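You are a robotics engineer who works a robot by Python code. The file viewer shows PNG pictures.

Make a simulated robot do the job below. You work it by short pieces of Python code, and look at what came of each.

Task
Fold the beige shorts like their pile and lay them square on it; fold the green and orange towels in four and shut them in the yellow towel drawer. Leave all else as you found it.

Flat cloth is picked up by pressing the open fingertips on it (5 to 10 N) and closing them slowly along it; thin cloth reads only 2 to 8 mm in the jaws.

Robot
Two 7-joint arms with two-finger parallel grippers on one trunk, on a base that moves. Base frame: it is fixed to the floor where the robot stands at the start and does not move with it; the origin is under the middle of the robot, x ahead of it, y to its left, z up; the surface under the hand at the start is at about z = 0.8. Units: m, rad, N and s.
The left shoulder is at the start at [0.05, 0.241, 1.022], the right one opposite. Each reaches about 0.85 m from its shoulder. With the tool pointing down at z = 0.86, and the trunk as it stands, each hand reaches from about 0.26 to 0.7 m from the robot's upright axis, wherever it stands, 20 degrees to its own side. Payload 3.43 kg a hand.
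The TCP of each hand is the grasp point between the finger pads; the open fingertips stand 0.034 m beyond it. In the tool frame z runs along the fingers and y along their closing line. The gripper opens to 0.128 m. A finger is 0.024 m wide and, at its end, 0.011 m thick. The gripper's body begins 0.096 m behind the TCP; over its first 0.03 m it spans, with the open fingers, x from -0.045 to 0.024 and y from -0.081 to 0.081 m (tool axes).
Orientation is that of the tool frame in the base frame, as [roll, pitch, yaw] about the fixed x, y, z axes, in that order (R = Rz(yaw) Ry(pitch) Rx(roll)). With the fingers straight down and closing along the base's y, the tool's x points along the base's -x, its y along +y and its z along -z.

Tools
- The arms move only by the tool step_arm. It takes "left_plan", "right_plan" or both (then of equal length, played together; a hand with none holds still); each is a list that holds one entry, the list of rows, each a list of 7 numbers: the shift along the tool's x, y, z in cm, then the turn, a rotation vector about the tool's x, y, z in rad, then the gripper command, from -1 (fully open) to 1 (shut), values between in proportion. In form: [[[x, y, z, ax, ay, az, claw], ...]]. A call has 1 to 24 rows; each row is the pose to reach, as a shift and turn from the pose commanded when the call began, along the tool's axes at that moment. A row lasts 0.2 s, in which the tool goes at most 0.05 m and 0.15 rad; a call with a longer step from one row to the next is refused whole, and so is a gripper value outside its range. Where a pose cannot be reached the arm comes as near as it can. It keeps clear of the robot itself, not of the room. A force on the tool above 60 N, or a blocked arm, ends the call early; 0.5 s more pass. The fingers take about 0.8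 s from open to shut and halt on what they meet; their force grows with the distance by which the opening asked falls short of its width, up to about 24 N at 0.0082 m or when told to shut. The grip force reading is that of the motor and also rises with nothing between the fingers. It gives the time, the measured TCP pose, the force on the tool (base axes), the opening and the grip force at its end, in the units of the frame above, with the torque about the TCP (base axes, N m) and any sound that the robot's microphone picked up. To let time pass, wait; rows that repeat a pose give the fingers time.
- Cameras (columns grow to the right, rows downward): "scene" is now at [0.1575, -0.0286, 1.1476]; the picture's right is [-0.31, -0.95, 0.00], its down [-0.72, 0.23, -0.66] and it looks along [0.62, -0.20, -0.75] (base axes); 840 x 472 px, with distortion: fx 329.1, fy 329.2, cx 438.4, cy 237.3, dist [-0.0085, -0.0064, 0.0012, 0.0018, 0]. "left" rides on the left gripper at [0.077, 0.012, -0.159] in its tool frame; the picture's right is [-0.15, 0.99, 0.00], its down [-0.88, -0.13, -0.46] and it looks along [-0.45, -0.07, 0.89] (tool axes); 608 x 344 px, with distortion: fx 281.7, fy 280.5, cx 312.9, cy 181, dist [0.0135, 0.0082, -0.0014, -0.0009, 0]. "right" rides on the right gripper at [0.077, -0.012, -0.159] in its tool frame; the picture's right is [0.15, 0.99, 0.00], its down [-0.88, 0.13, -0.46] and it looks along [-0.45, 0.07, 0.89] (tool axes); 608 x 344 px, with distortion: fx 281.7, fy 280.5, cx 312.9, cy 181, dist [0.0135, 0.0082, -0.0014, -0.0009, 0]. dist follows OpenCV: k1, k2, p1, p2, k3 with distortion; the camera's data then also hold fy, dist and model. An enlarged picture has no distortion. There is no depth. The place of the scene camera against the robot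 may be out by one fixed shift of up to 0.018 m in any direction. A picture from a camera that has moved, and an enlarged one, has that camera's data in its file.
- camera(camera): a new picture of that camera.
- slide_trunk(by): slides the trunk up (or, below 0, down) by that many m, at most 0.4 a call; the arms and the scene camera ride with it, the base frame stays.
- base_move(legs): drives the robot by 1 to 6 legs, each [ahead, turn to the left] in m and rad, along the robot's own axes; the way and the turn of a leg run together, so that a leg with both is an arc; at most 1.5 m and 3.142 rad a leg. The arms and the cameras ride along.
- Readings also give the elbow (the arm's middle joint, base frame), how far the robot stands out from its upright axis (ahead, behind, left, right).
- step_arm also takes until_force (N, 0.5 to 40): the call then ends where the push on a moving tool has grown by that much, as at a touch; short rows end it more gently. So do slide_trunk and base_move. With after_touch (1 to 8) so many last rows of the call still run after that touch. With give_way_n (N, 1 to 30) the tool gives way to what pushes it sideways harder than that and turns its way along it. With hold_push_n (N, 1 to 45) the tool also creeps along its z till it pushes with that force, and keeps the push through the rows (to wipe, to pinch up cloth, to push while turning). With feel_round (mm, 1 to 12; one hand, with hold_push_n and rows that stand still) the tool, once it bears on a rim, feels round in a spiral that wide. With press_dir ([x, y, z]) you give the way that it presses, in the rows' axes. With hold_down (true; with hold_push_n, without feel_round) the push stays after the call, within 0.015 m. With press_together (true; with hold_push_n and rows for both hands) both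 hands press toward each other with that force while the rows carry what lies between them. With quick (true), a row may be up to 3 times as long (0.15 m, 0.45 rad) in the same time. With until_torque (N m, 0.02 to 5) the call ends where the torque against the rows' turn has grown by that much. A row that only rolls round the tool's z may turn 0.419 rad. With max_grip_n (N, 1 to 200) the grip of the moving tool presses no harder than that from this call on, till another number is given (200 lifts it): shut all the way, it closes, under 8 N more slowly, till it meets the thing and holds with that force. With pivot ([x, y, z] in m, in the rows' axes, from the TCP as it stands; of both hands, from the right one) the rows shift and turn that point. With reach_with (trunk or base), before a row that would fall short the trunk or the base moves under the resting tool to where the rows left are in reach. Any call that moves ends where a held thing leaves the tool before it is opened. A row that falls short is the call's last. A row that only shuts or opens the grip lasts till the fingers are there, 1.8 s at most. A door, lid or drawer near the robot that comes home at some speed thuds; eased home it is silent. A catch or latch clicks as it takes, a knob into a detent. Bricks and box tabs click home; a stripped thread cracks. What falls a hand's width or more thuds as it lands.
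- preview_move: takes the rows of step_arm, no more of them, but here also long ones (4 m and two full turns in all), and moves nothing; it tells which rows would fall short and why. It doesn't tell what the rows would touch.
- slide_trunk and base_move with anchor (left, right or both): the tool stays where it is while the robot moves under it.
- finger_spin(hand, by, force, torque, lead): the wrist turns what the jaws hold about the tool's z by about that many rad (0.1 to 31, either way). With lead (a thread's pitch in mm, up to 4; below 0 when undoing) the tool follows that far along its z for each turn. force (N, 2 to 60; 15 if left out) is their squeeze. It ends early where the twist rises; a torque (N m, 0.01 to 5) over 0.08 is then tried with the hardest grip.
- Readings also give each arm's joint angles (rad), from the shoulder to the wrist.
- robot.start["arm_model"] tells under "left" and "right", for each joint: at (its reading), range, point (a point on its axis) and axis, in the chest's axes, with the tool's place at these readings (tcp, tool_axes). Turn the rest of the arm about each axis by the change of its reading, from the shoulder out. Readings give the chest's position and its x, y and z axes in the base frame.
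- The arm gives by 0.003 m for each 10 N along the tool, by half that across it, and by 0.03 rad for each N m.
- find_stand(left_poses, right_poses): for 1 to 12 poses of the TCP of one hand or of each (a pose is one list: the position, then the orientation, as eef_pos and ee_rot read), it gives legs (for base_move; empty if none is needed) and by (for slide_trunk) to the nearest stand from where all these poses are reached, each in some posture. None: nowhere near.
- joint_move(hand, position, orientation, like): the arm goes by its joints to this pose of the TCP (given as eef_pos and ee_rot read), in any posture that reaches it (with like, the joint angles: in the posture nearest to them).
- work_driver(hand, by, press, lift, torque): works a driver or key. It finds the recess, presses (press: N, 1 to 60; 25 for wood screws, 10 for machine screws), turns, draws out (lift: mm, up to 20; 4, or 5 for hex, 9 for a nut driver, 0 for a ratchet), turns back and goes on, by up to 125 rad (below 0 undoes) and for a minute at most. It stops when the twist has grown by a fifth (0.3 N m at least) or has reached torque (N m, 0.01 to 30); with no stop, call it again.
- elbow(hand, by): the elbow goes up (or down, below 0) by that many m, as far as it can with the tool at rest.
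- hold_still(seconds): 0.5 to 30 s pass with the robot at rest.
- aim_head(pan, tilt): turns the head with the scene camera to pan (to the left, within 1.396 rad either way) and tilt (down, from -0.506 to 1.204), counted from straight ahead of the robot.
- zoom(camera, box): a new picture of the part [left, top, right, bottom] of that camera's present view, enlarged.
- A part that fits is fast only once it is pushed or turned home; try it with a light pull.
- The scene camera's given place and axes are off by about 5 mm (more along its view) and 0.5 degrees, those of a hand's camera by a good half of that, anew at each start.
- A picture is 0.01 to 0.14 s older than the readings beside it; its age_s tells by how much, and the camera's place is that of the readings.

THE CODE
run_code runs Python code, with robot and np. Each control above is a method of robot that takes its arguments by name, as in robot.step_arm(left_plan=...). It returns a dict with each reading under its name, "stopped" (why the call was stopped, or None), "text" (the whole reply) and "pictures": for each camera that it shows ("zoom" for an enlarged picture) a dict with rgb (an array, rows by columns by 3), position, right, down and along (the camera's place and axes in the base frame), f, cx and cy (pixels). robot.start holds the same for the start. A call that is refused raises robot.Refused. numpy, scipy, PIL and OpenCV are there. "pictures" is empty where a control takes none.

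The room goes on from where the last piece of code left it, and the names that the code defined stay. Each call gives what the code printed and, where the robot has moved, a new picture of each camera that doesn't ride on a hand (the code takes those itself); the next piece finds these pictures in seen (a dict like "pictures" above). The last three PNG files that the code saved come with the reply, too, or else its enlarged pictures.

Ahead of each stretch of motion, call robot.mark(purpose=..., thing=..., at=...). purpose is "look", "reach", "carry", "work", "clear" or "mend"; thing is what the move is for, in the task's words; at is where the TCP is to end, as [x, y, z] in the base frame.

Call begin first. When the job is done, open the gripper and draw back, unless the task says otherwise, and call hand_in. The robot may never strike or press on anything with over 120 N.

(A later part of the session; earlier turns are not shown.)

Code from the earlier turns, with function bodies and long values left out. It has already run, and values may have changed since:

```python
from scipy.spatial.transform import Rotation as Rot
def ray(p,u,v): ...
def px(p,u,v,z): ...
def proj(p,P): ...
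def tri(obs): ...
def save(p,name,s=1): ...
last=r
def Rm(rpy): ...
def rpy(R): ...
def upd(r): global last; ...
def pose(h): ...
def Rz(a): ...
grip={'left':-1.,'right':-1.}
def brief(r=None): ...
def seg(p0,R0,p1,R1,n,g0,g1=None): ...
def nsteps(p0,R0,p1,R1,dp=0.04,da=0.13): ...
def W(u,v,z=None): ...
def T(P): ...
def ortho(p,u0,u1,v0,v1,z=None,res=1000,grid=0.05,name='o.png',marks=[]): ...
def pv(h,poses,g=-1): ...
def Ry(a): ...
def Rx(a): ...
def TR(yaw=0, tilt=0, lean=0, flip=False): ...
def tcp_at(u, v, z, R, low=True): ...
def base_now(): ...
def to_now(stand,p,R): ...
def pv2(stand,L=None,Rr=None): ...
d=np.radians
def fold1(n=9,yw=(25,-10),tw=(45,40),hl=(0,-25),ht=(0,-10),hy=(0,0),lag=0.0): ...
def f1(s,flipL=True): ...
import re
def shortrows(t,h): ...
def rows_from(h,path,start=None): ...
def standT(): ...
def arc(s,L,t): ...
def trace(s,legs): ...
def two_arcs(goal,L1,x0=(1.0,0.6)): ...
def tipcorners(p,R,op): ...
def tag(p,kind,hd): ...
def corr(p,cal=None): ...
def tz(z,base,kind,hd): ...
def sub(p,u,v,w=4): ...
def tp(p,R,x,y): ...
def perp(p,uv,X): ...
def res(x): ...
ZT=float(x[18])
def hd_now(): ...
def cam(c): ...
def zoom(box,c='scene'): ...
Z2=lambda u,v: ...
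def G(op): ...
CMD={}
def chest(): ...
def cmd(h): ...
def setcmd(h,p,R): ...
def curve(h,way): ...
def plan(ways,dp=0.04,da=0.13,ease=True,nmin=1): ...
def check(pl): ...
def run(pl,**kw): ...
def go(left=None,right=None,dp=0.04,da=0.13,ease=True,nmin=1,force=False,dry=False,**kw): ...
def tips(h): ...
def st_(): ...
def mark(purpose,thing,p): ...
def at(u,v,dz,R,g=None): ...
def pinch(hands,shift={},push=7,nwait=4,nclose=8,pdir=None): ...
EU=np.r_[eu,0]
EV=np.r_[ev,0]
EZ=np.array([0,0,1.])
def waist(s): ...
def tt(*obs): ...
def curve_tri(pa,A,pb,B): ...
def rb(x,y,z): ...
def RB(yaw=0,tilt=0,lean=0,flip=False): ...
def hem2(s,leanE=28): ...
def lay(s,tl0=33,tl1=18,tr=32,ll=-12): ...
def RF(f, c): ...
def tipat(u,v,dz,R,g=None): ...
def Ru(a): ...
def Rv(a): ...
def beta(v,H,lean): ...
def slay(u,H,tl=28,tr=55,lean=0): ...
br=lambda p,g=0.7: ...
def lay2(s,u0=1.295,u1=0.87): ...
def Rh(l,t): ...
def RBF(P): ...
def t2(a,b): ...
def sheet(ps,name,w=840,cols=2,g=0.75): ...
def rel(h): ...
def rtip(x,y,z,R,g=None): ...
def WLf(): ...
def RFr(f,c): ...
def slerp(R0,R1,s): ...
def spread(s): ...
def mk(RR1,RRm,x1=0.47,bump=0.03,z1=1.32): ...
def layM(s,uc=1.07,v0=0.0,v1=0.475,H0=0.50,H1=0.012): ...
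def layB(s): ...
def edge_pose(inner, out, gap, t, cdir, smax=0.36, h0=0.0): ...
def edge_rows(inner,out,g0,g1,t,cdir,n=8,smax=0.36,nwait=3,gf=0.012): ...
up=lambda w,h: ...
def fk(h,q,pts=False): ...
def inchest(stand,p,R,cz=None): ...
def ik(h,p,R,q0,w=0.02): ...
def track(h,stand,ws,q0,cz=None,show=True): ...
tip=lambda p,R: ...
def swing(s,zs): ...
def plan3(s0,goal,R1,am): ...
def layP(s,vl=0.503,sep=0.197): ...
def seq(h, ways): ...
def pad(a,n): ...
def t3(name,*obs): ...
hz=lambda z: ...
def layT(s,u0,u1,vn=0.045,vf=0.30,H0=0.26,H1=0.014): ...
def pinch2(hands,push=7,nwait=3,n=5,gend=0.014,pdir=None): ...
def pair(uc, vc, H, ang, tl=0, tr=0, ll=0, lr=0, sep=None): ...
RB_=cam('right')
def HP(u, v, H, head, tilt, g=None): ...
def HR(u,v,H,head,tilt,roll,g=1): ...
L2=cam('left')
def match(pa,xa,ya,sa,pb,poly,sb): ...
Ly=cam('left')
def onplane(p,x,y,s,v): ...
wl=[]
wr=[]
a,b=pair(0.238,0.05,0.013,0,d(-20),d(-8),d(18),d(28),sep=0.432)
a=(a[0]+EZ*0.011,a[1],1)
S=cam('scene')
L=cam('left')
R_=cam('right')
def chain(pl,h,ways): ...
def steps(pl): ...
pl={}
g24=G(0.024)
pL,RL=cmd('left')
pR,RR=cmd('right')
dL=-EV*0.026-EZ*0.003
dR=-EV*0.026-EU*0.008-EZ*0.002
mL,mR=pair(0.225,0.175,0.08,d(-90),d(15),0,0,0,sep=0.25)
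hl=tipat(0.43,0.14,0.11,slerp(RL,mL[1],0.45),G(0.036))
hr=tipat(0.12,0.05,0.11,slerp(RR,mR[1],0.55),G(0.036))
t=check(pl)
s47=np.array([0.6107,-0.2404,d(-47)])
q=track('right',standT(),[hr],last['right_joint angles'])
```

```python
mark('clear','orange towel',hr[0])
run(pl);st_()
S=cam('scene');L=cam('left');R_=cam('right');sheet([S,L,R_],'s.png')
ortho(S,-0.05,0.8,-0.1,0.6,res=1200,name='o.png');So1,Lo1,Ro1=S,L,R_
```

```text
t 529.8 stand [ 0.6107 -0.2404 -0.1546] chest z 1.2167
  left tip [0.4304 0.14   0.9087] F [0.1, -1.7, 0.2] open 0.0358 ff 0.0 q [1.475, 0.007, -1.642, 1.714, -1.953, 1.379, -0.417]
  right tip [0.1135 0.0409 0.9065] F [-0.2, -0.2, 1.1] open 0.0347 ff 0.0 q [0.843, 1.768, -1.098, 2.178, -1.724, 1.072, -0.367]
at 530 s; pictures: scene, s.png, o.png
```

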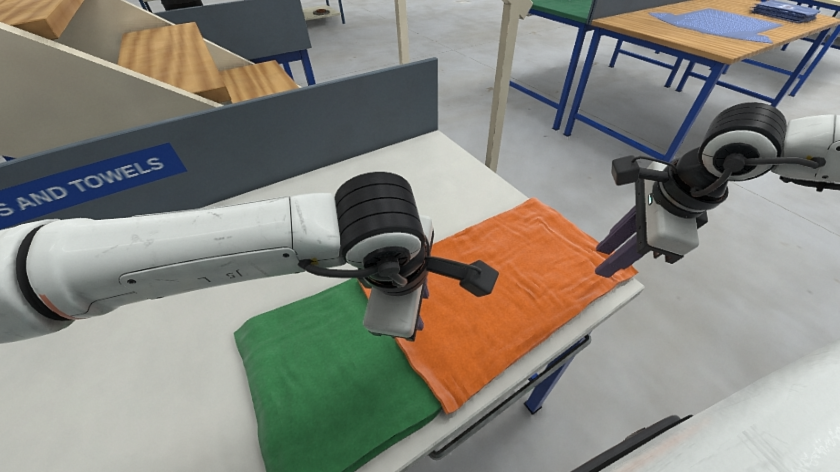

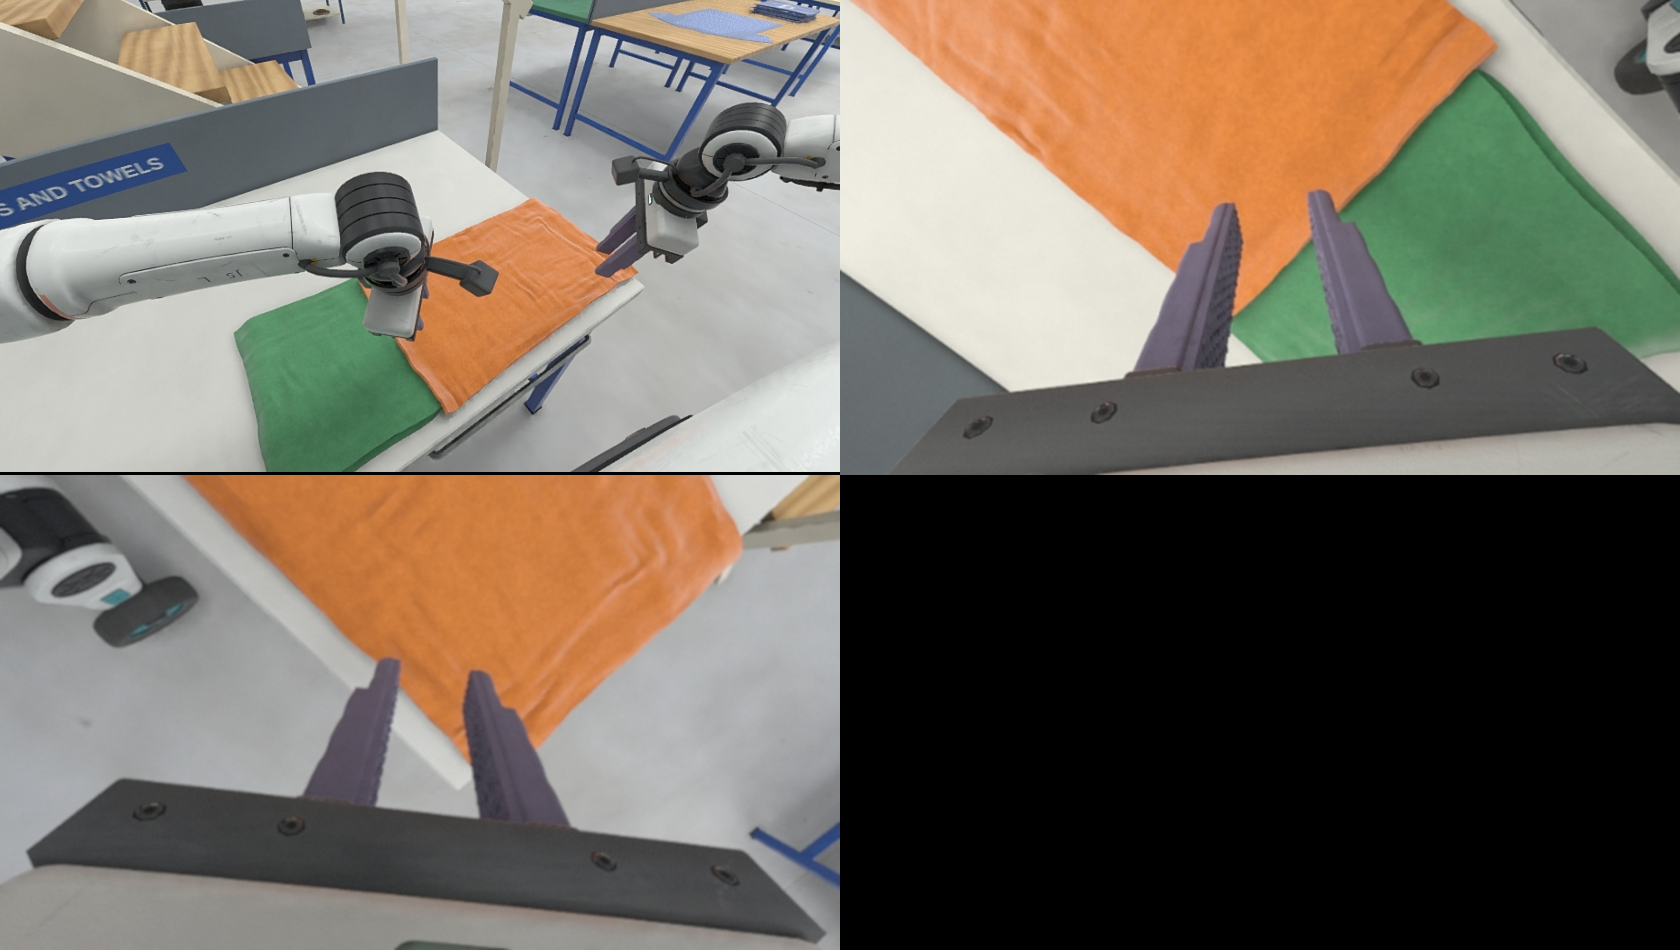

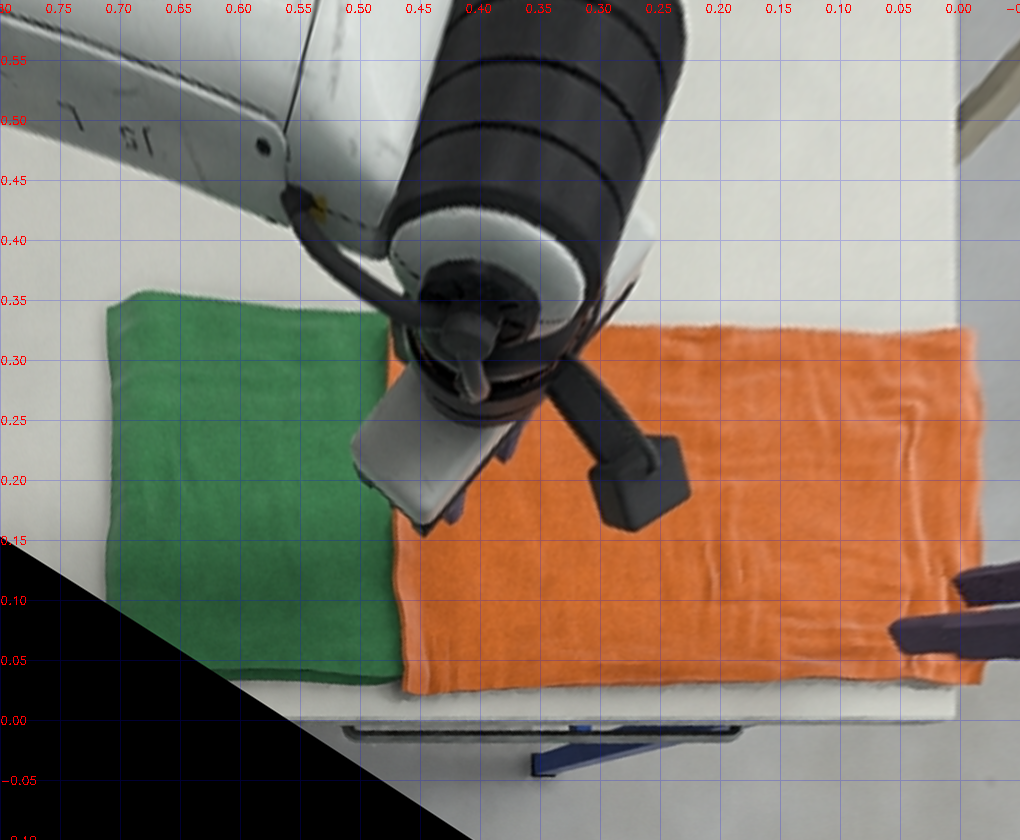

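```python
a=ortho(Lo1,0.15,0.75,-0.05,0.40,z=ZT+0.008,res=1500,grid=0.05,name='o.png');b=ortho(Ro1,-0.1,0.4,-0.05,0.40,z=ZT+0.004,res=1500,grid=0.05,name='o2.png')
print(last['stands out'])
```

```text
[0.44, 0.28, 0.29, 0.61]
at 530 s; pictures: o.png, o2.png
```

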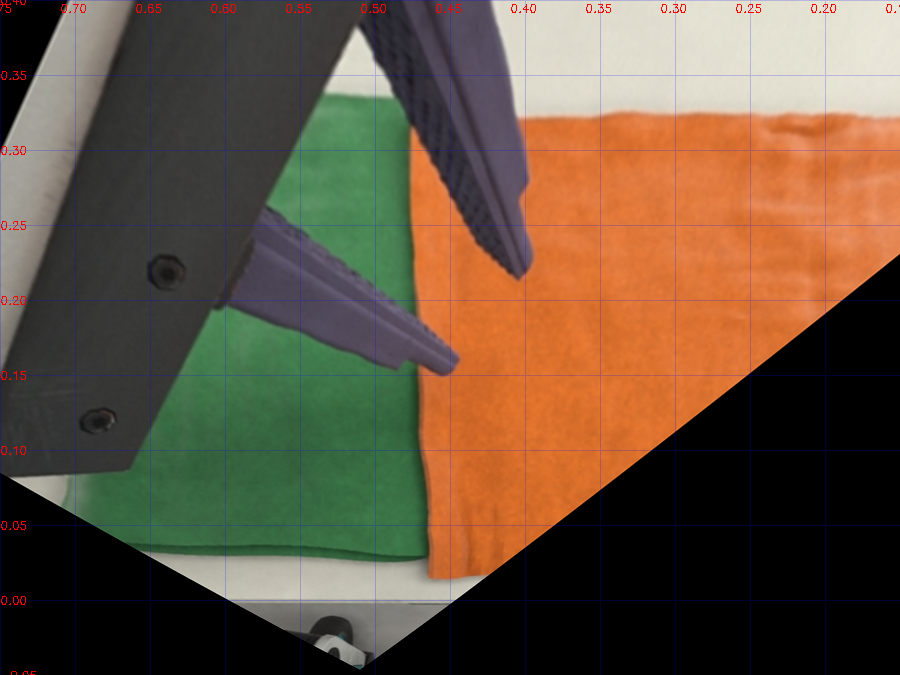

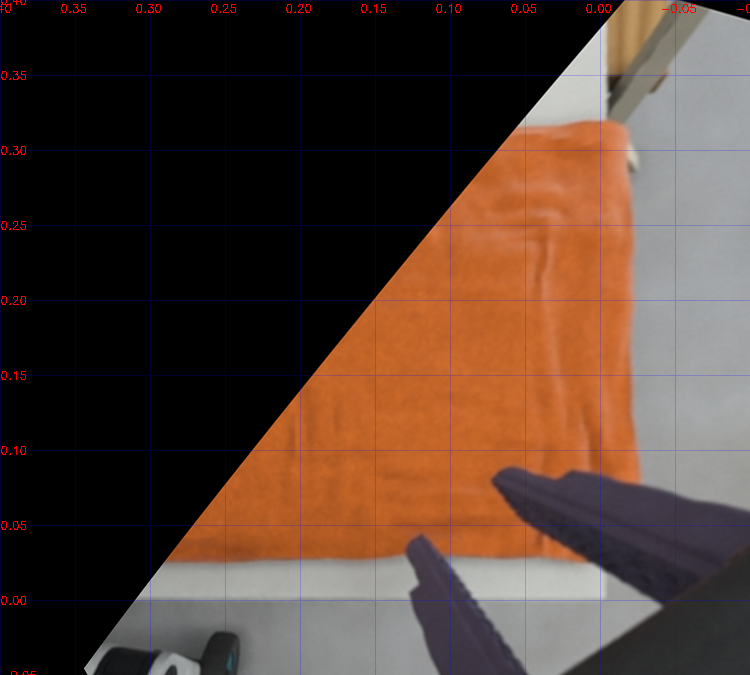

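```python
sheet([L2,Ly,RB_,Lo1],'s.png',w=912,g=0.8)
for p in(L2,Ly,RB_): print(np.round(T(p['position']),3))
```

```text
[0.716 0.279 1.114]
[0.608 0.14  1.088]
[0.337 0.071 1.16 ]
at 530 s; pictures: s.png
```

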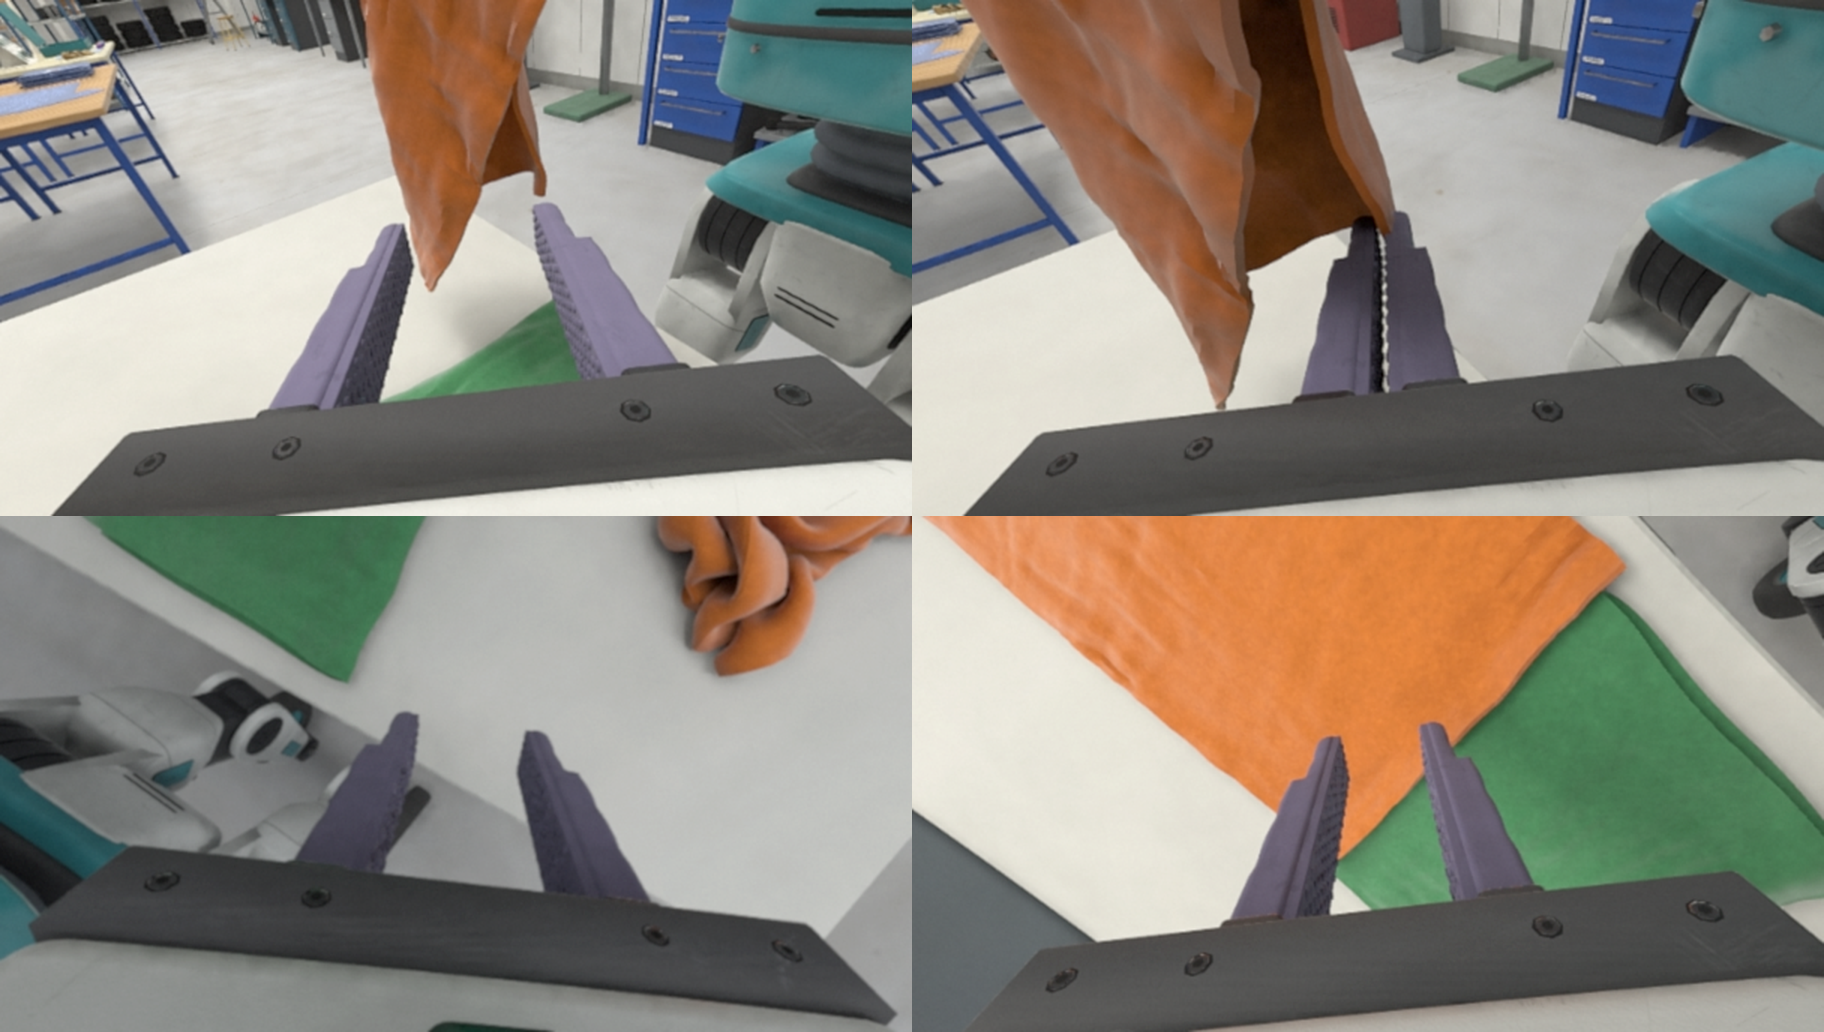

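```python
b,hd=base_now()
for nm,o in {'teal':[(L2,707,182),(Ly,735,213)],'bracket':[(L2,668,283),(Ly,675,323)],'bolt':[(L2,757,48),(Ly,858,33)],'chestcorner':[(L2,719,85),(Ly,772,80)],'skirt':[(L2,788,180),(Ly,860,222)],'pelvis':[(L2,782,222),(Ly,842,292)]}.items():
    X,e=tri([(p,x/1.5,y/1.5) for p,x,y in o]);print(nm,np.round(Rz(-hd)@(X-b),3),np.round(e,4))
for z in(0.9,0.85,0.8,0.75,0.7):
    print(z,[np.round(Rz(-hd)@(px(p,x/1.5,y/1.5,z)-b),3)[:2].tolist() for p,x,y in[(L2,707,182),(L2,668,283),(L2,657,318),(RB_,75,697-516),(RB_,130,687-516)]])
print([np.round(Rz(-hd)@(px(RB_,x/1.5,y/1.5,z)-b),3).tolist() for x,y,z in[(310,710-516,0.08),(430,795-516,0.08)]])
```

```text
teal [ 0.053 -0.156  0.841] [0. 0.]
bracket [ 0.04  -0.196  0.643] [0.0009 0.0009]
bolt [ 0.137 -0.074  1.016] [0.0004 0.0004]
chestcorner [ 0.085 -0.142  0.967] [0.0011 0.0011]
skirt [ 0.023 -0.081  0.861] [0.0006 0.0006]
pelvis [ 0.069 -0.05   0.838] [0.0018 0.0018]
0.9 [[0.149, -0.083], [0.29, 0.011], [0.322, 0.034], [0.192, -0.007], [0.219, -0.032]]
0.85 [[0.068, -0.145], [0.241, -0.029], [0.281, -0.001], [0.161, 0.034], [0.194, 0.005]]
0.8 [[-0.014, -0.207], [0.193, -0.07], [0.24, -0.036], [0.131, 0.076], [0.169, 0.042]]
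0.75 [[-0.095, -0.27], [0.144, -0.11], [0.199, -0.071], [0.1, 0.117], [0.144, 0.078]]
0.7 [[-0.176, -0.332], [0.096, -0.15], [0.158, -0.106], [0.07, 0.158], [0.119, 0.115]]
[[0.054, 0.163, 0.08], [0.072, -0.215, 0.08]]
at 530 s; pictures: none, as the robot has not moved
```

```python
mark('reach','orange towel',mL[0])
r=upd(robot.base_move(legs=[[0.0,float(d(-49)-standT()[2])]],anchor='both'));CMD.clear();print(r['stopped']);st_()
print([l for l in r['text'].split('\n') if not re.match(r'(t:|left_|right_|trunk travel|robot x|stands out|chest|head pan|left joints|right joints)',l)])
S=cam('scene');L=cam('left');R_=cam('right');sheet([S,L,R_],'s.png')
```

```text
None
t 536.4 stand [ 0.6105 -0.2384 -0.8486] chest z 1.2156
  left tip [0.43   0.1404 0.9086] F [-2.3, -2.0, 0.8] open 0.0358 ff 0.1 q [1.48, 0.827, -1.676, 2.342, -2.039, 1.508, 0.079]
  right tip [0.1138 0.0413 0.9064] F [0.1, 0.1, 0.6] open 0.0347 ff 0.0 q [1.183, 0.49, -1.147, 1.518, -1.984, 1.531, -0.648]
[]
at 536 s; pictures: scene, s.png
```

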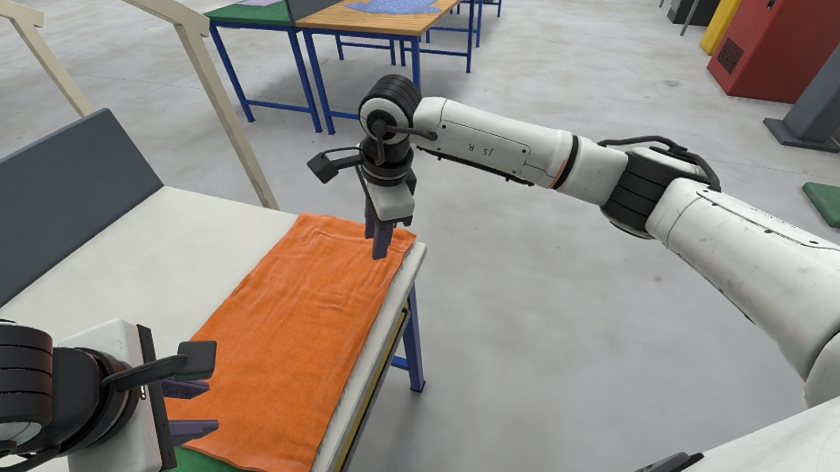

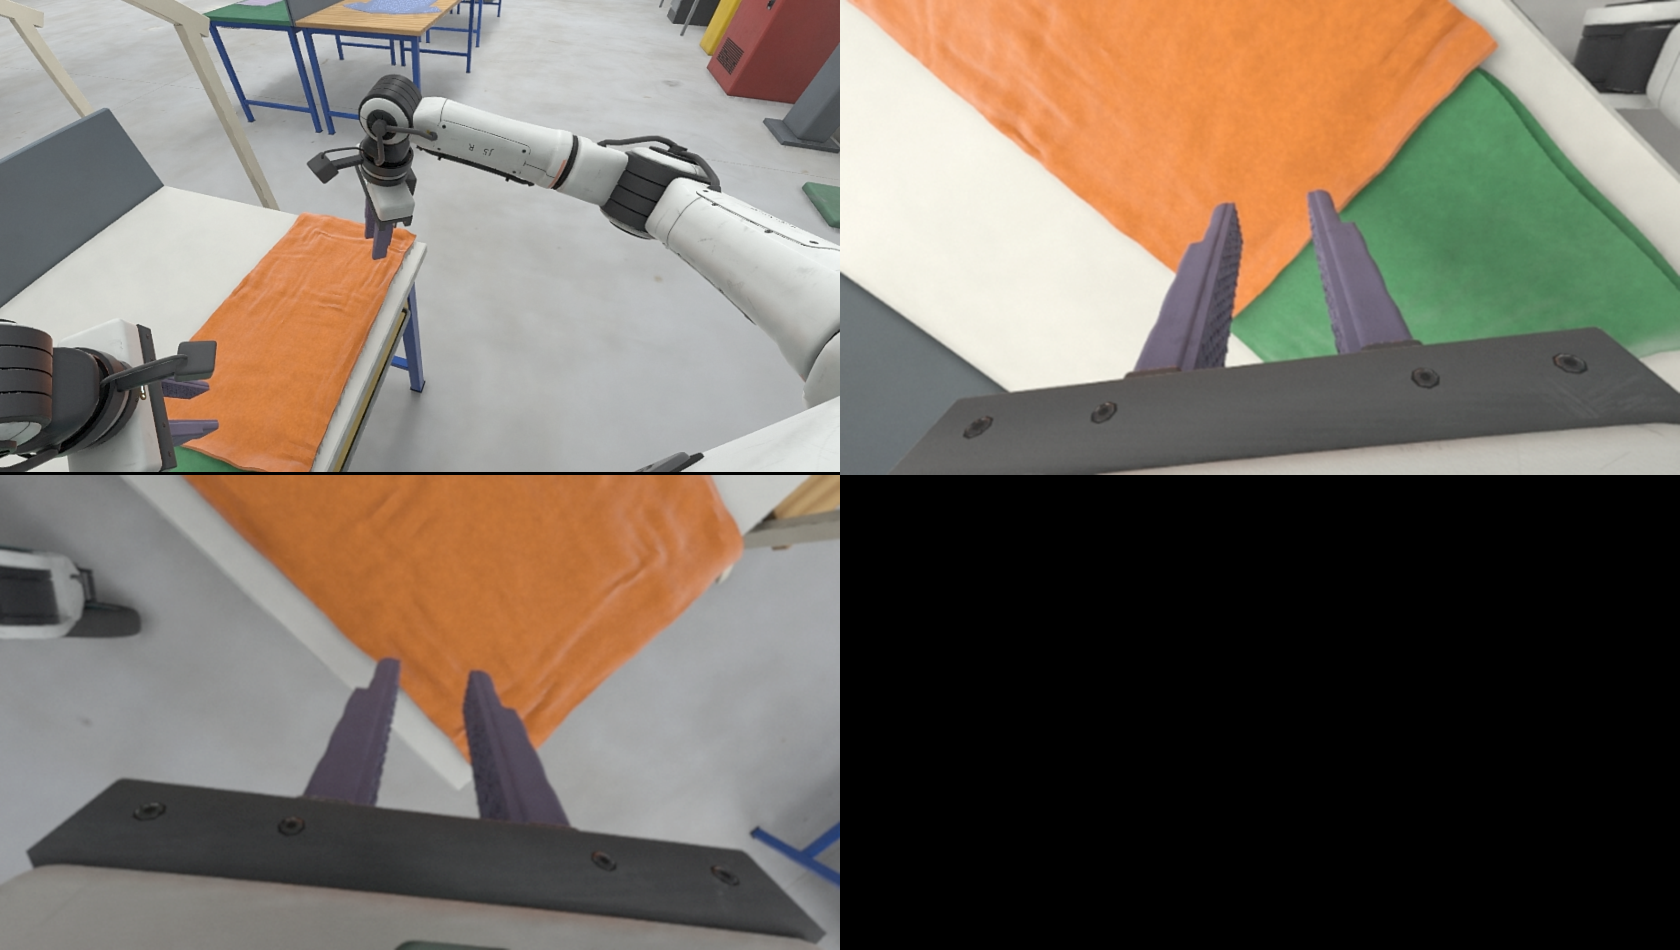

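```python
mL,mR=pair(0.2175,0.174,0.0,d(-88),d(13),d(-5),0,0,sep=0.252)
g36=G(0.036)
tl_=tipat(0.222,0.300,0.013,mL[1],g36);tr_=tipat(0.213,0.048,0.011,mR[1],g36)
wl=[tipat(0.27,0.275,0.085,slerp(cmd('left')[1],mL[1],0.85),g36),(tl_[0]+EZ*0.03,tl_[1],g36),tl_]
wr=[tipat(0.195,0.048,0.085,slerp(cmd('right')[1],mR[1],0.85),g36),(tr_[0]+EZ*0.03,tr_[1],g36),tr_]
track('left',standT(),wl,last['left_joint angles'])
go(left=wl,right=wr,dp=0.03,dry=True)
# later path
Ls=[];Rs=[]
for u,H,l in[(0.19,0.15,10),(0.16,0.28,25),(0.18,0.23,25),(0.30,0.11,20),(0.41,0.012,10)]:
    a,b=pair(u,0.174,H,d(-88),d(13),d(-5),d(l),d(l*0.5),sep=0.252);Ls.append(a);Rs.append(b)
track('left',standT(),Ls,last['left_joint angles']);track('right',standT(),Rs,last['right_joint angles'])
go(left=wl+Ls,right=wr+Rs,dry=True)
```

```text
  l [ 1.48  0.37 -1.65  1.24 -1.83  1.45 -1.24] 0.001 elbow [ 0.34  0.34 -0.03] wrist [ 0.55  0.12 -0.07]
  l [ 1.41  0.1  -1.67  0.7  -1.82  1.36 -1.6 ] 0.001 elbow [ 0.36  0.25 -0.05] wrist [ 0.61  0.1  -0.11]
  l [ 1.36  0.06 -1.68  0.62 -1.83  1.31 -1.63] 0.0 elbow [ 0.35  0.24 -0.07] wrist [ 0.61  0.1  -0.14]
11 rows: every row is in reach
  l [ 1.56  0.24 -1.57  0.97 -1.81  1.39 -1.49] 0.001 elbow [ 0.36  0.3  -0.  ] wrist [ 0.59  0.11 -0.01]
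  l [ 1.7   0.36 -1.45  1.14 -1.8   1.36 -1.41] 0.0 elbow [0.34 0.33 0.04] wrist [0.56 0.13 0.1 ]
  l [ 1.62  0.45 -1.49  1.3  -1.86  1.29 -1.33] 0.0 elbow [0.34 0.36 0.02] wrist [0.55 0.15 0.05]
  l [ 1.45  0.77 -1.6   1.71 -2.    1.2  -1.2 ] 0.0 elbow [ 0.28  0.44 -0.03] wrist [ 0.48  0.21 -0.06]
  l [ 1.32  0.93 -1.72  1.82 -2.1   1.17 -1.2 ] 0.0 elbow [ 0.25  0.48 -0.05] wrist [ 0.43  0.26 -0.15]
  r [ 1.24  0.31 -1.11  1.58 -2.02  1.84  0.21] 0.0 elbow [ 0.34 -0.32 -0.09] wrist [ 0.48 -0.07  0.  ]
  r [ 1.52  0.28 -1.08  1.51 -1.92  2.01  0.19] 0.0 elbow [ 0.35 -0.31 -0.01] wrist [ 0.47 -0.07  0.13]
  r [ 1.42  0.29 -1.13  1.6  -1.97  1.95  0.26] 0.0 elbow [ 0.35 -0.31 -0.04] wrist [ 0.46 -0.05  0.08]
  r [ 1.18  0.16 -1.3   1.77 -2.12  1.86  0.56] 0.0 elbow [ 0.34 -0.27 -0.11] wrist [ 0.37  0.02 -0.04]
  r [ 0.98  0.   -1.47  1.7  -2.28  1.72  0.71] 0.0 elbow [ 0.31 -0.22 -0.17] wrist [ 0.31  0.08 -0.14]
36 rows: every row is in reach
at 536 s; pictures: scene
```

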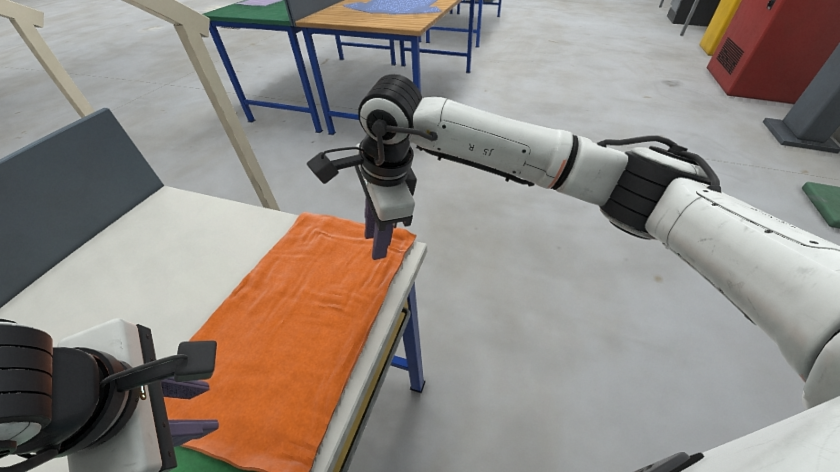

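```python
mL,mR=pair(0.2175,0.174,0.0,d(-88),d(15),d(-6),0,0,sep=0.252)
tl_=tipat(0.222,0.304,0.014,mL[1],g36);tr_=tipat(0.213,0.051,0.012,mR[1],g36)
wl=[tipat(0.27,0.28,0.085,slerp(cmd('left')[1],mL[1],0.85),g36),(tl_[0]+EZ*0.03,tl_[1],g36),tl_]
wr=[tipat(0.195,0.048,0.085,slerp(cmd('right')[1],mR[1],0.85),g36),(tr_[0]+EZ*0.03,tr_[1],g36),tr_]
mark('reach','orange towel',tl_[0])
go(left=wl,right=wr,dp=0.028);st_()
L=cam('left');R_=cam('right');sheet([L,R_],'a.png')
mark('work','orange towel',tl_[0])
pinch2(['left','right']);st_()
S=cam('scene');L=cam('left');R_=cam('right');sheet([S,L,R_],'s.png')
```

```text
t 539.7 stand [ 0.6105 -0.2384 -0.8486] chest z 1.2156
  left tip [0.2216 0.2927 0.8105] F [-1.7, 0.5, -0.1] open 0.0358 ff 0.0 q [1.374, 0.061, -1.735, 0.632, -1.82, 1.292, -1.597]
  right tip [0.213  0.0427 0.8103] F [-0.2, -0.1, -0.2] open 0.0347 ff 0.0 q [1.016, 0.309, -1.225, 1.478, -2.129, 1.56, 0.166]
t 547.9 stand [ 0.6105 -0.2384 -0.8486] chest z 1.2156
  left tip [0.2207 0.2945 0.8057] F [-2.5, -1.1, 6.7] open 0.0067 ff 6.6 q [1.361, 0.04, -1.735, 0.585, -1.82, 1.278, -1.621]
  right tip [0.2136 0.0445 0.804 ] F [-1.1, 0.2, 6.7] open 0.0058 ff 4.5 q [1.009, 0.302, -1.23, 1.457, -2.133, 1.539, 0.154]
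at 548 s; pictures: scene, a.png, s.png
```

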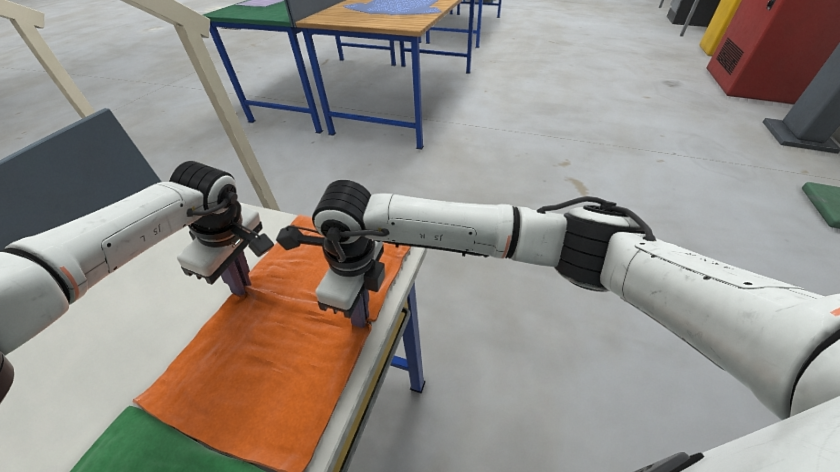

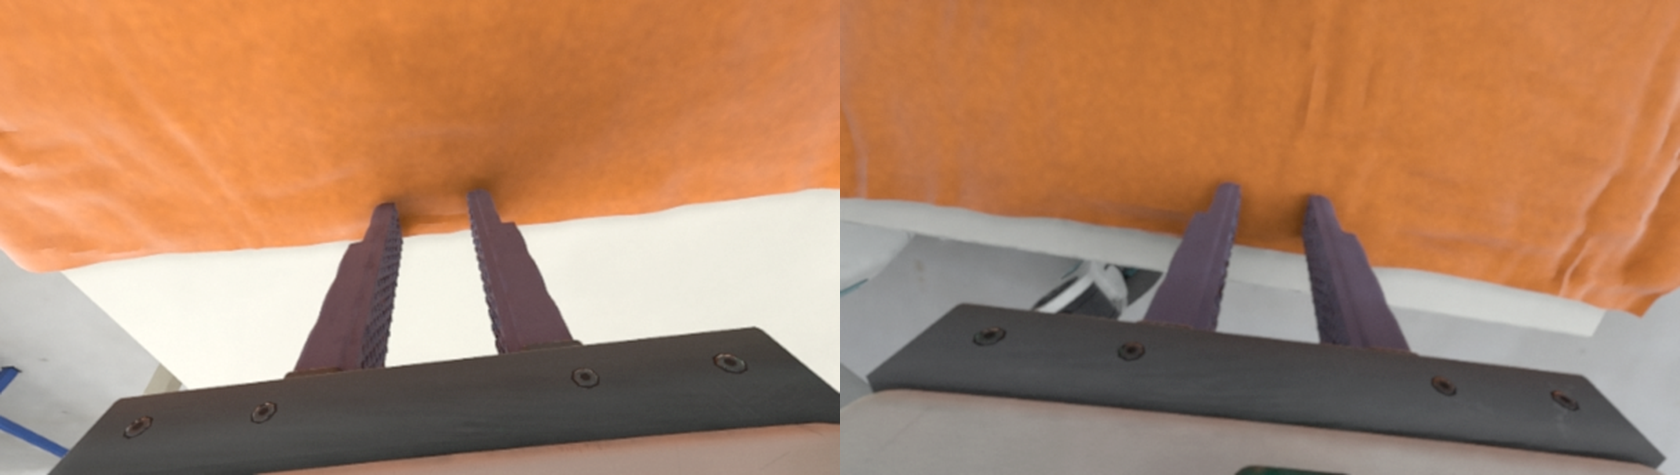

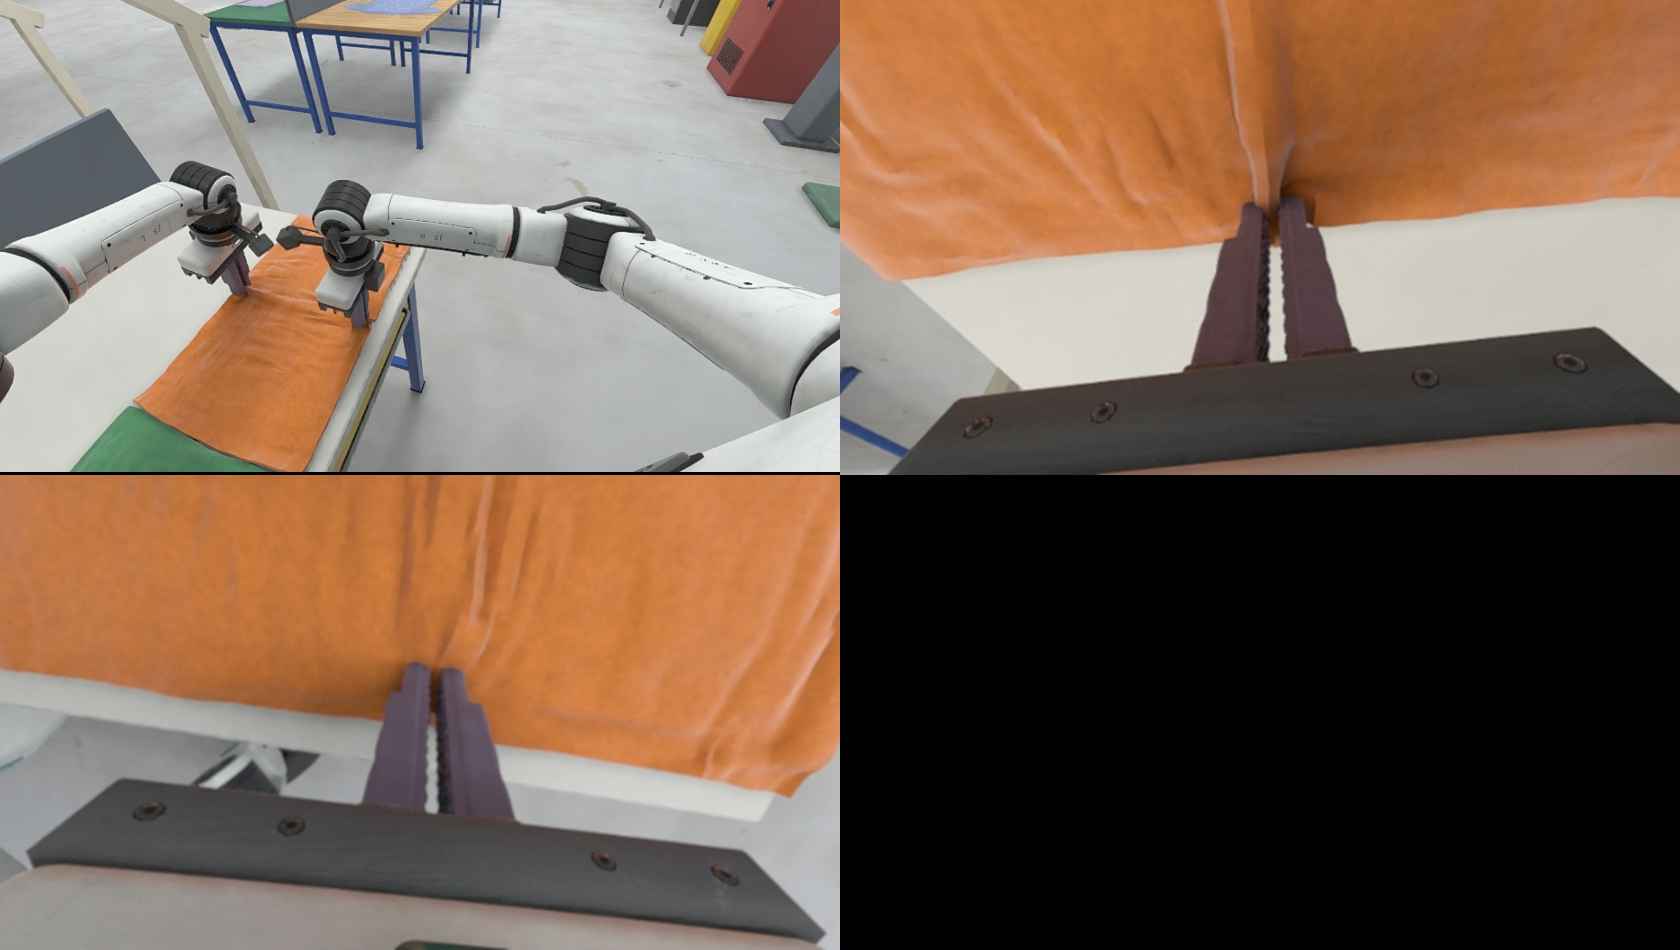

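```python
grip['left']=1.0;grip['right']=1.0
zr0=zoom([260,100,380,200],'right')
pL,RL=cmd('left');pR,RR=cmd('right')
mark('work','orange towel',pL+EZ*0.28)
go(left=[(pL+EZ*0.05-EU*0.008,RL,1)],right=[(pR+EZ*0.052-EU*0.008,RR,1)],dp=0.015);st_()
S=cam('scene');zr=zoom([260,100,380,200],'right');zl=zoom([250,100,380,200],'left');zs=zoom([180,230,420,370]);sheet([zr0,zr,zl,zs],'s.png')
```

```text
t 549.2 stand [ 0.6105 -0.2384 -0.8486] chest z 1.2156
  left tip [0.2136 0.2954 0.8512] F [-1.2, 1.1, -0.7] open 0.0041 ff 23.6 q [1.44, 0.058, -1.716, 0.634, -1.796, 1.354, -1.62]
  right tip [0.2053 0.0438 0.8518] F [1.5, 1.0, 0.3] open 0.0052 ff 2.7 q [1.082, 0.319, -1.189, 1.508, -2.068, 1.632, 0.169]
at 549 s; pictures: scene, s.png
```

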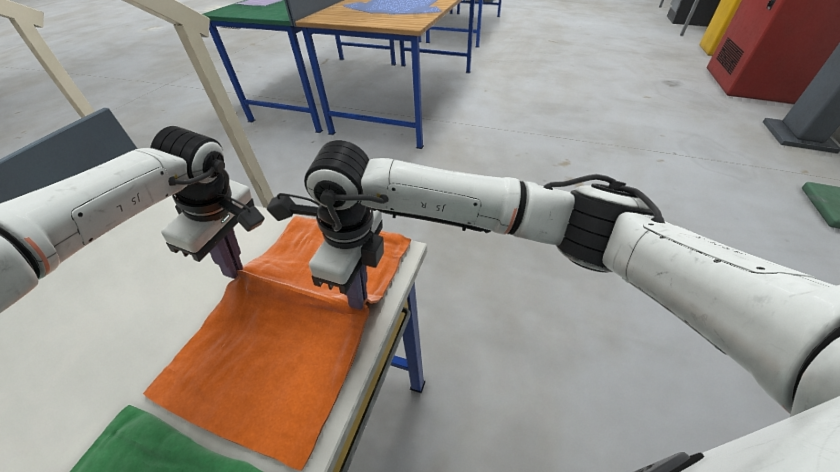

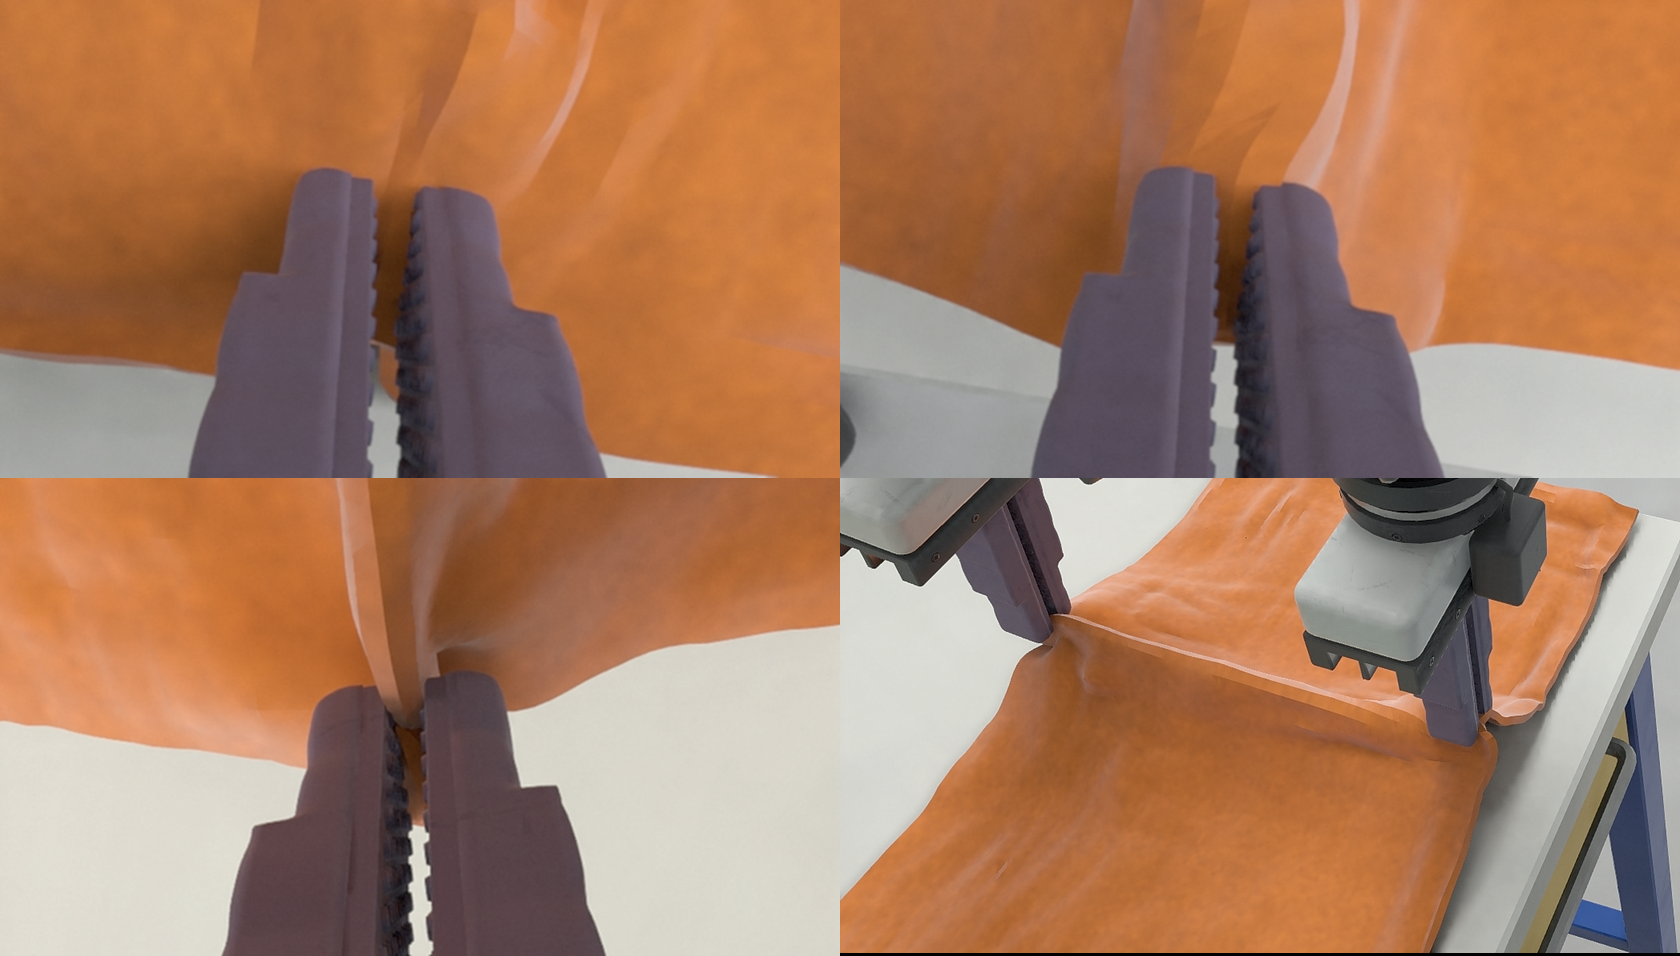

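```python
pR,RR=cmd('right')
run({'right':[(pR,RR,1.0)]*2},max_grip_n=22);st_()
zr=zoom([260,100,380,200],'right');zs=zoom([180,230,420,370]);sheet([zr,zs],'s.png')
```

```text
t 549.8 stand [ 0.6105 -0.2384 -0.8486] chest z 1.2156
  left tip [0.2135 0.2953 0.8513] F [-1.2, 1.0, -0.7] open 0.0041 ff 23.9 q [1.44, 0.058, -1.716, 0.635, -1.796, 1.354, -1.62]
  right tip [0.2051 0.0437 0.8519] F [1.3, 1.0, 0.3] open 0.0052 ff 3.4 q [1.082, 0.321, -1.189, 1.508, -2.068, 1.632, 0.169]
at 550 s; pictures: scene, s.png
```

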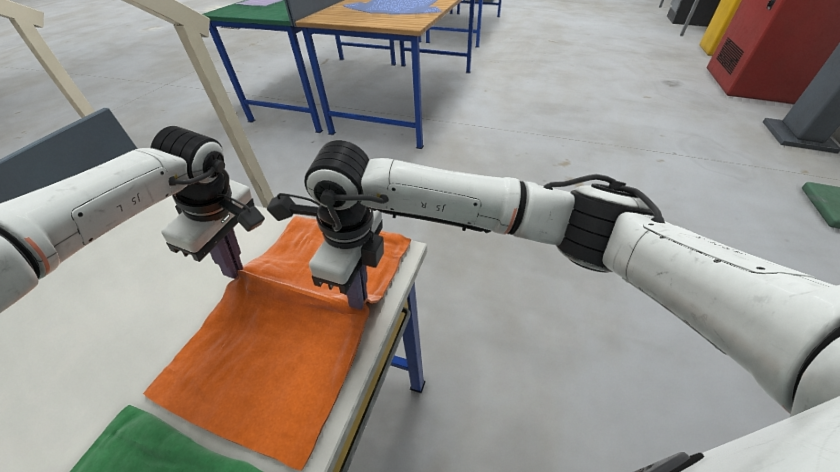

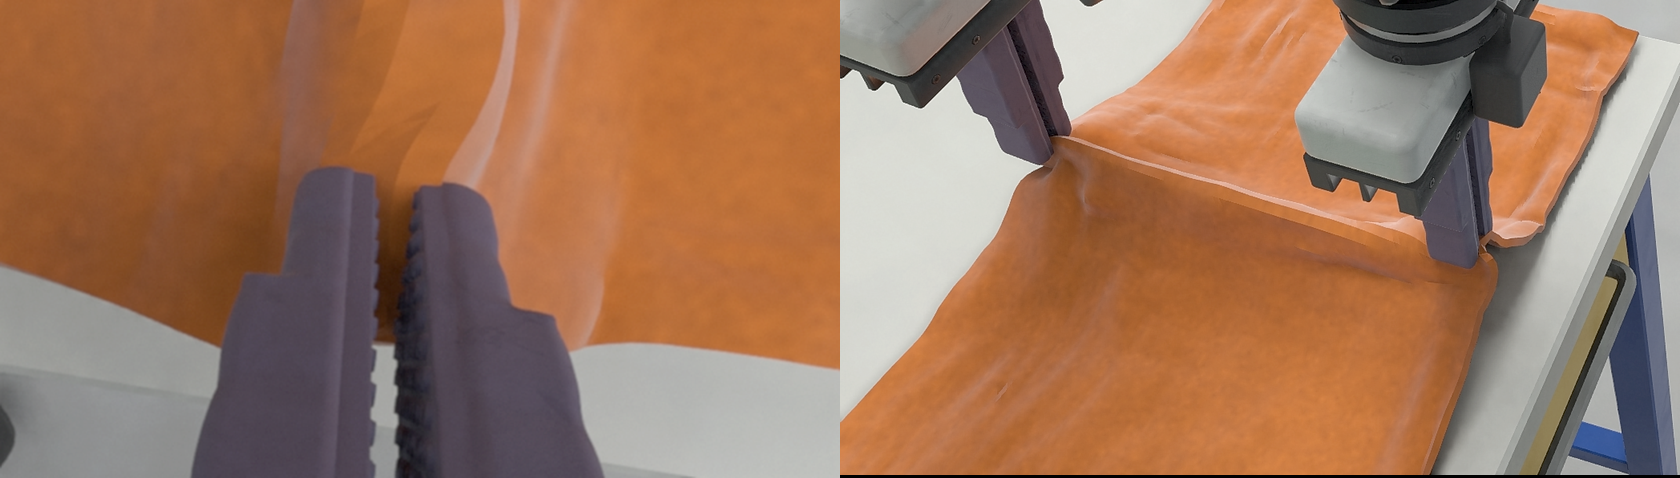

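```python
tL=T(tip(*cmd('left')));tR=T(tip(*cmd('right')));print(tL,tR,np.linalg.norm(tL-tR))
SEPO=0.254
Ls=[];Rs=[]
for u,H,l,an in[(0.19,0.16,8,-88.5),(0.165,0.275,20,-90)]:
    a,b=pair(u,0.179,H,d(an),d(14),d(-6),d(l),d(l*0.5),sep=SEPO);Ls.append(a);Rs.append(b)
mark('work','orange towel',Ls[-1][0])
go(left=Ls,right=Rs,dp=0.022,max_grip_n=200);st_()
S=cam('scene');L=cam('left');R_=cam('right');zs=zoom([150,150,450,380]);sheet([S,zs,L,R_],'s.png')
```

```text
[0.2139 0.3069 0.8545] [0.2056 0.0521 0.8527] 0.25493892973921733
NOTE ['stopped in row 11 (right hand): the held thing left the tool; the commanded pose is now the measured one']
STOPPED stopped in row 11 (right hand): the held thing left the tool; the commanded pose is now the measured one
t 552.4 stand [ 0.6105 -0.2384 -0.8486] chest z 1.2154
  left tip [0.1644 0.2955 1.0711] F [-2.4, -0.6, -2.1] open 0.0041 ff 24.1 q [1.745, 0.279, -1.534, 0.986, -1.721, 1.384, -1.524]
  right tip [0.1647 0.0445 1.0731] F [0.8, -0.4, 1.2] open 0.0 ff 19.1 q [1.733, 0.34, -1.405, 1.489, -1.637, 1.758, 0.279]
at 552 s; pictures: scene, s.png
```

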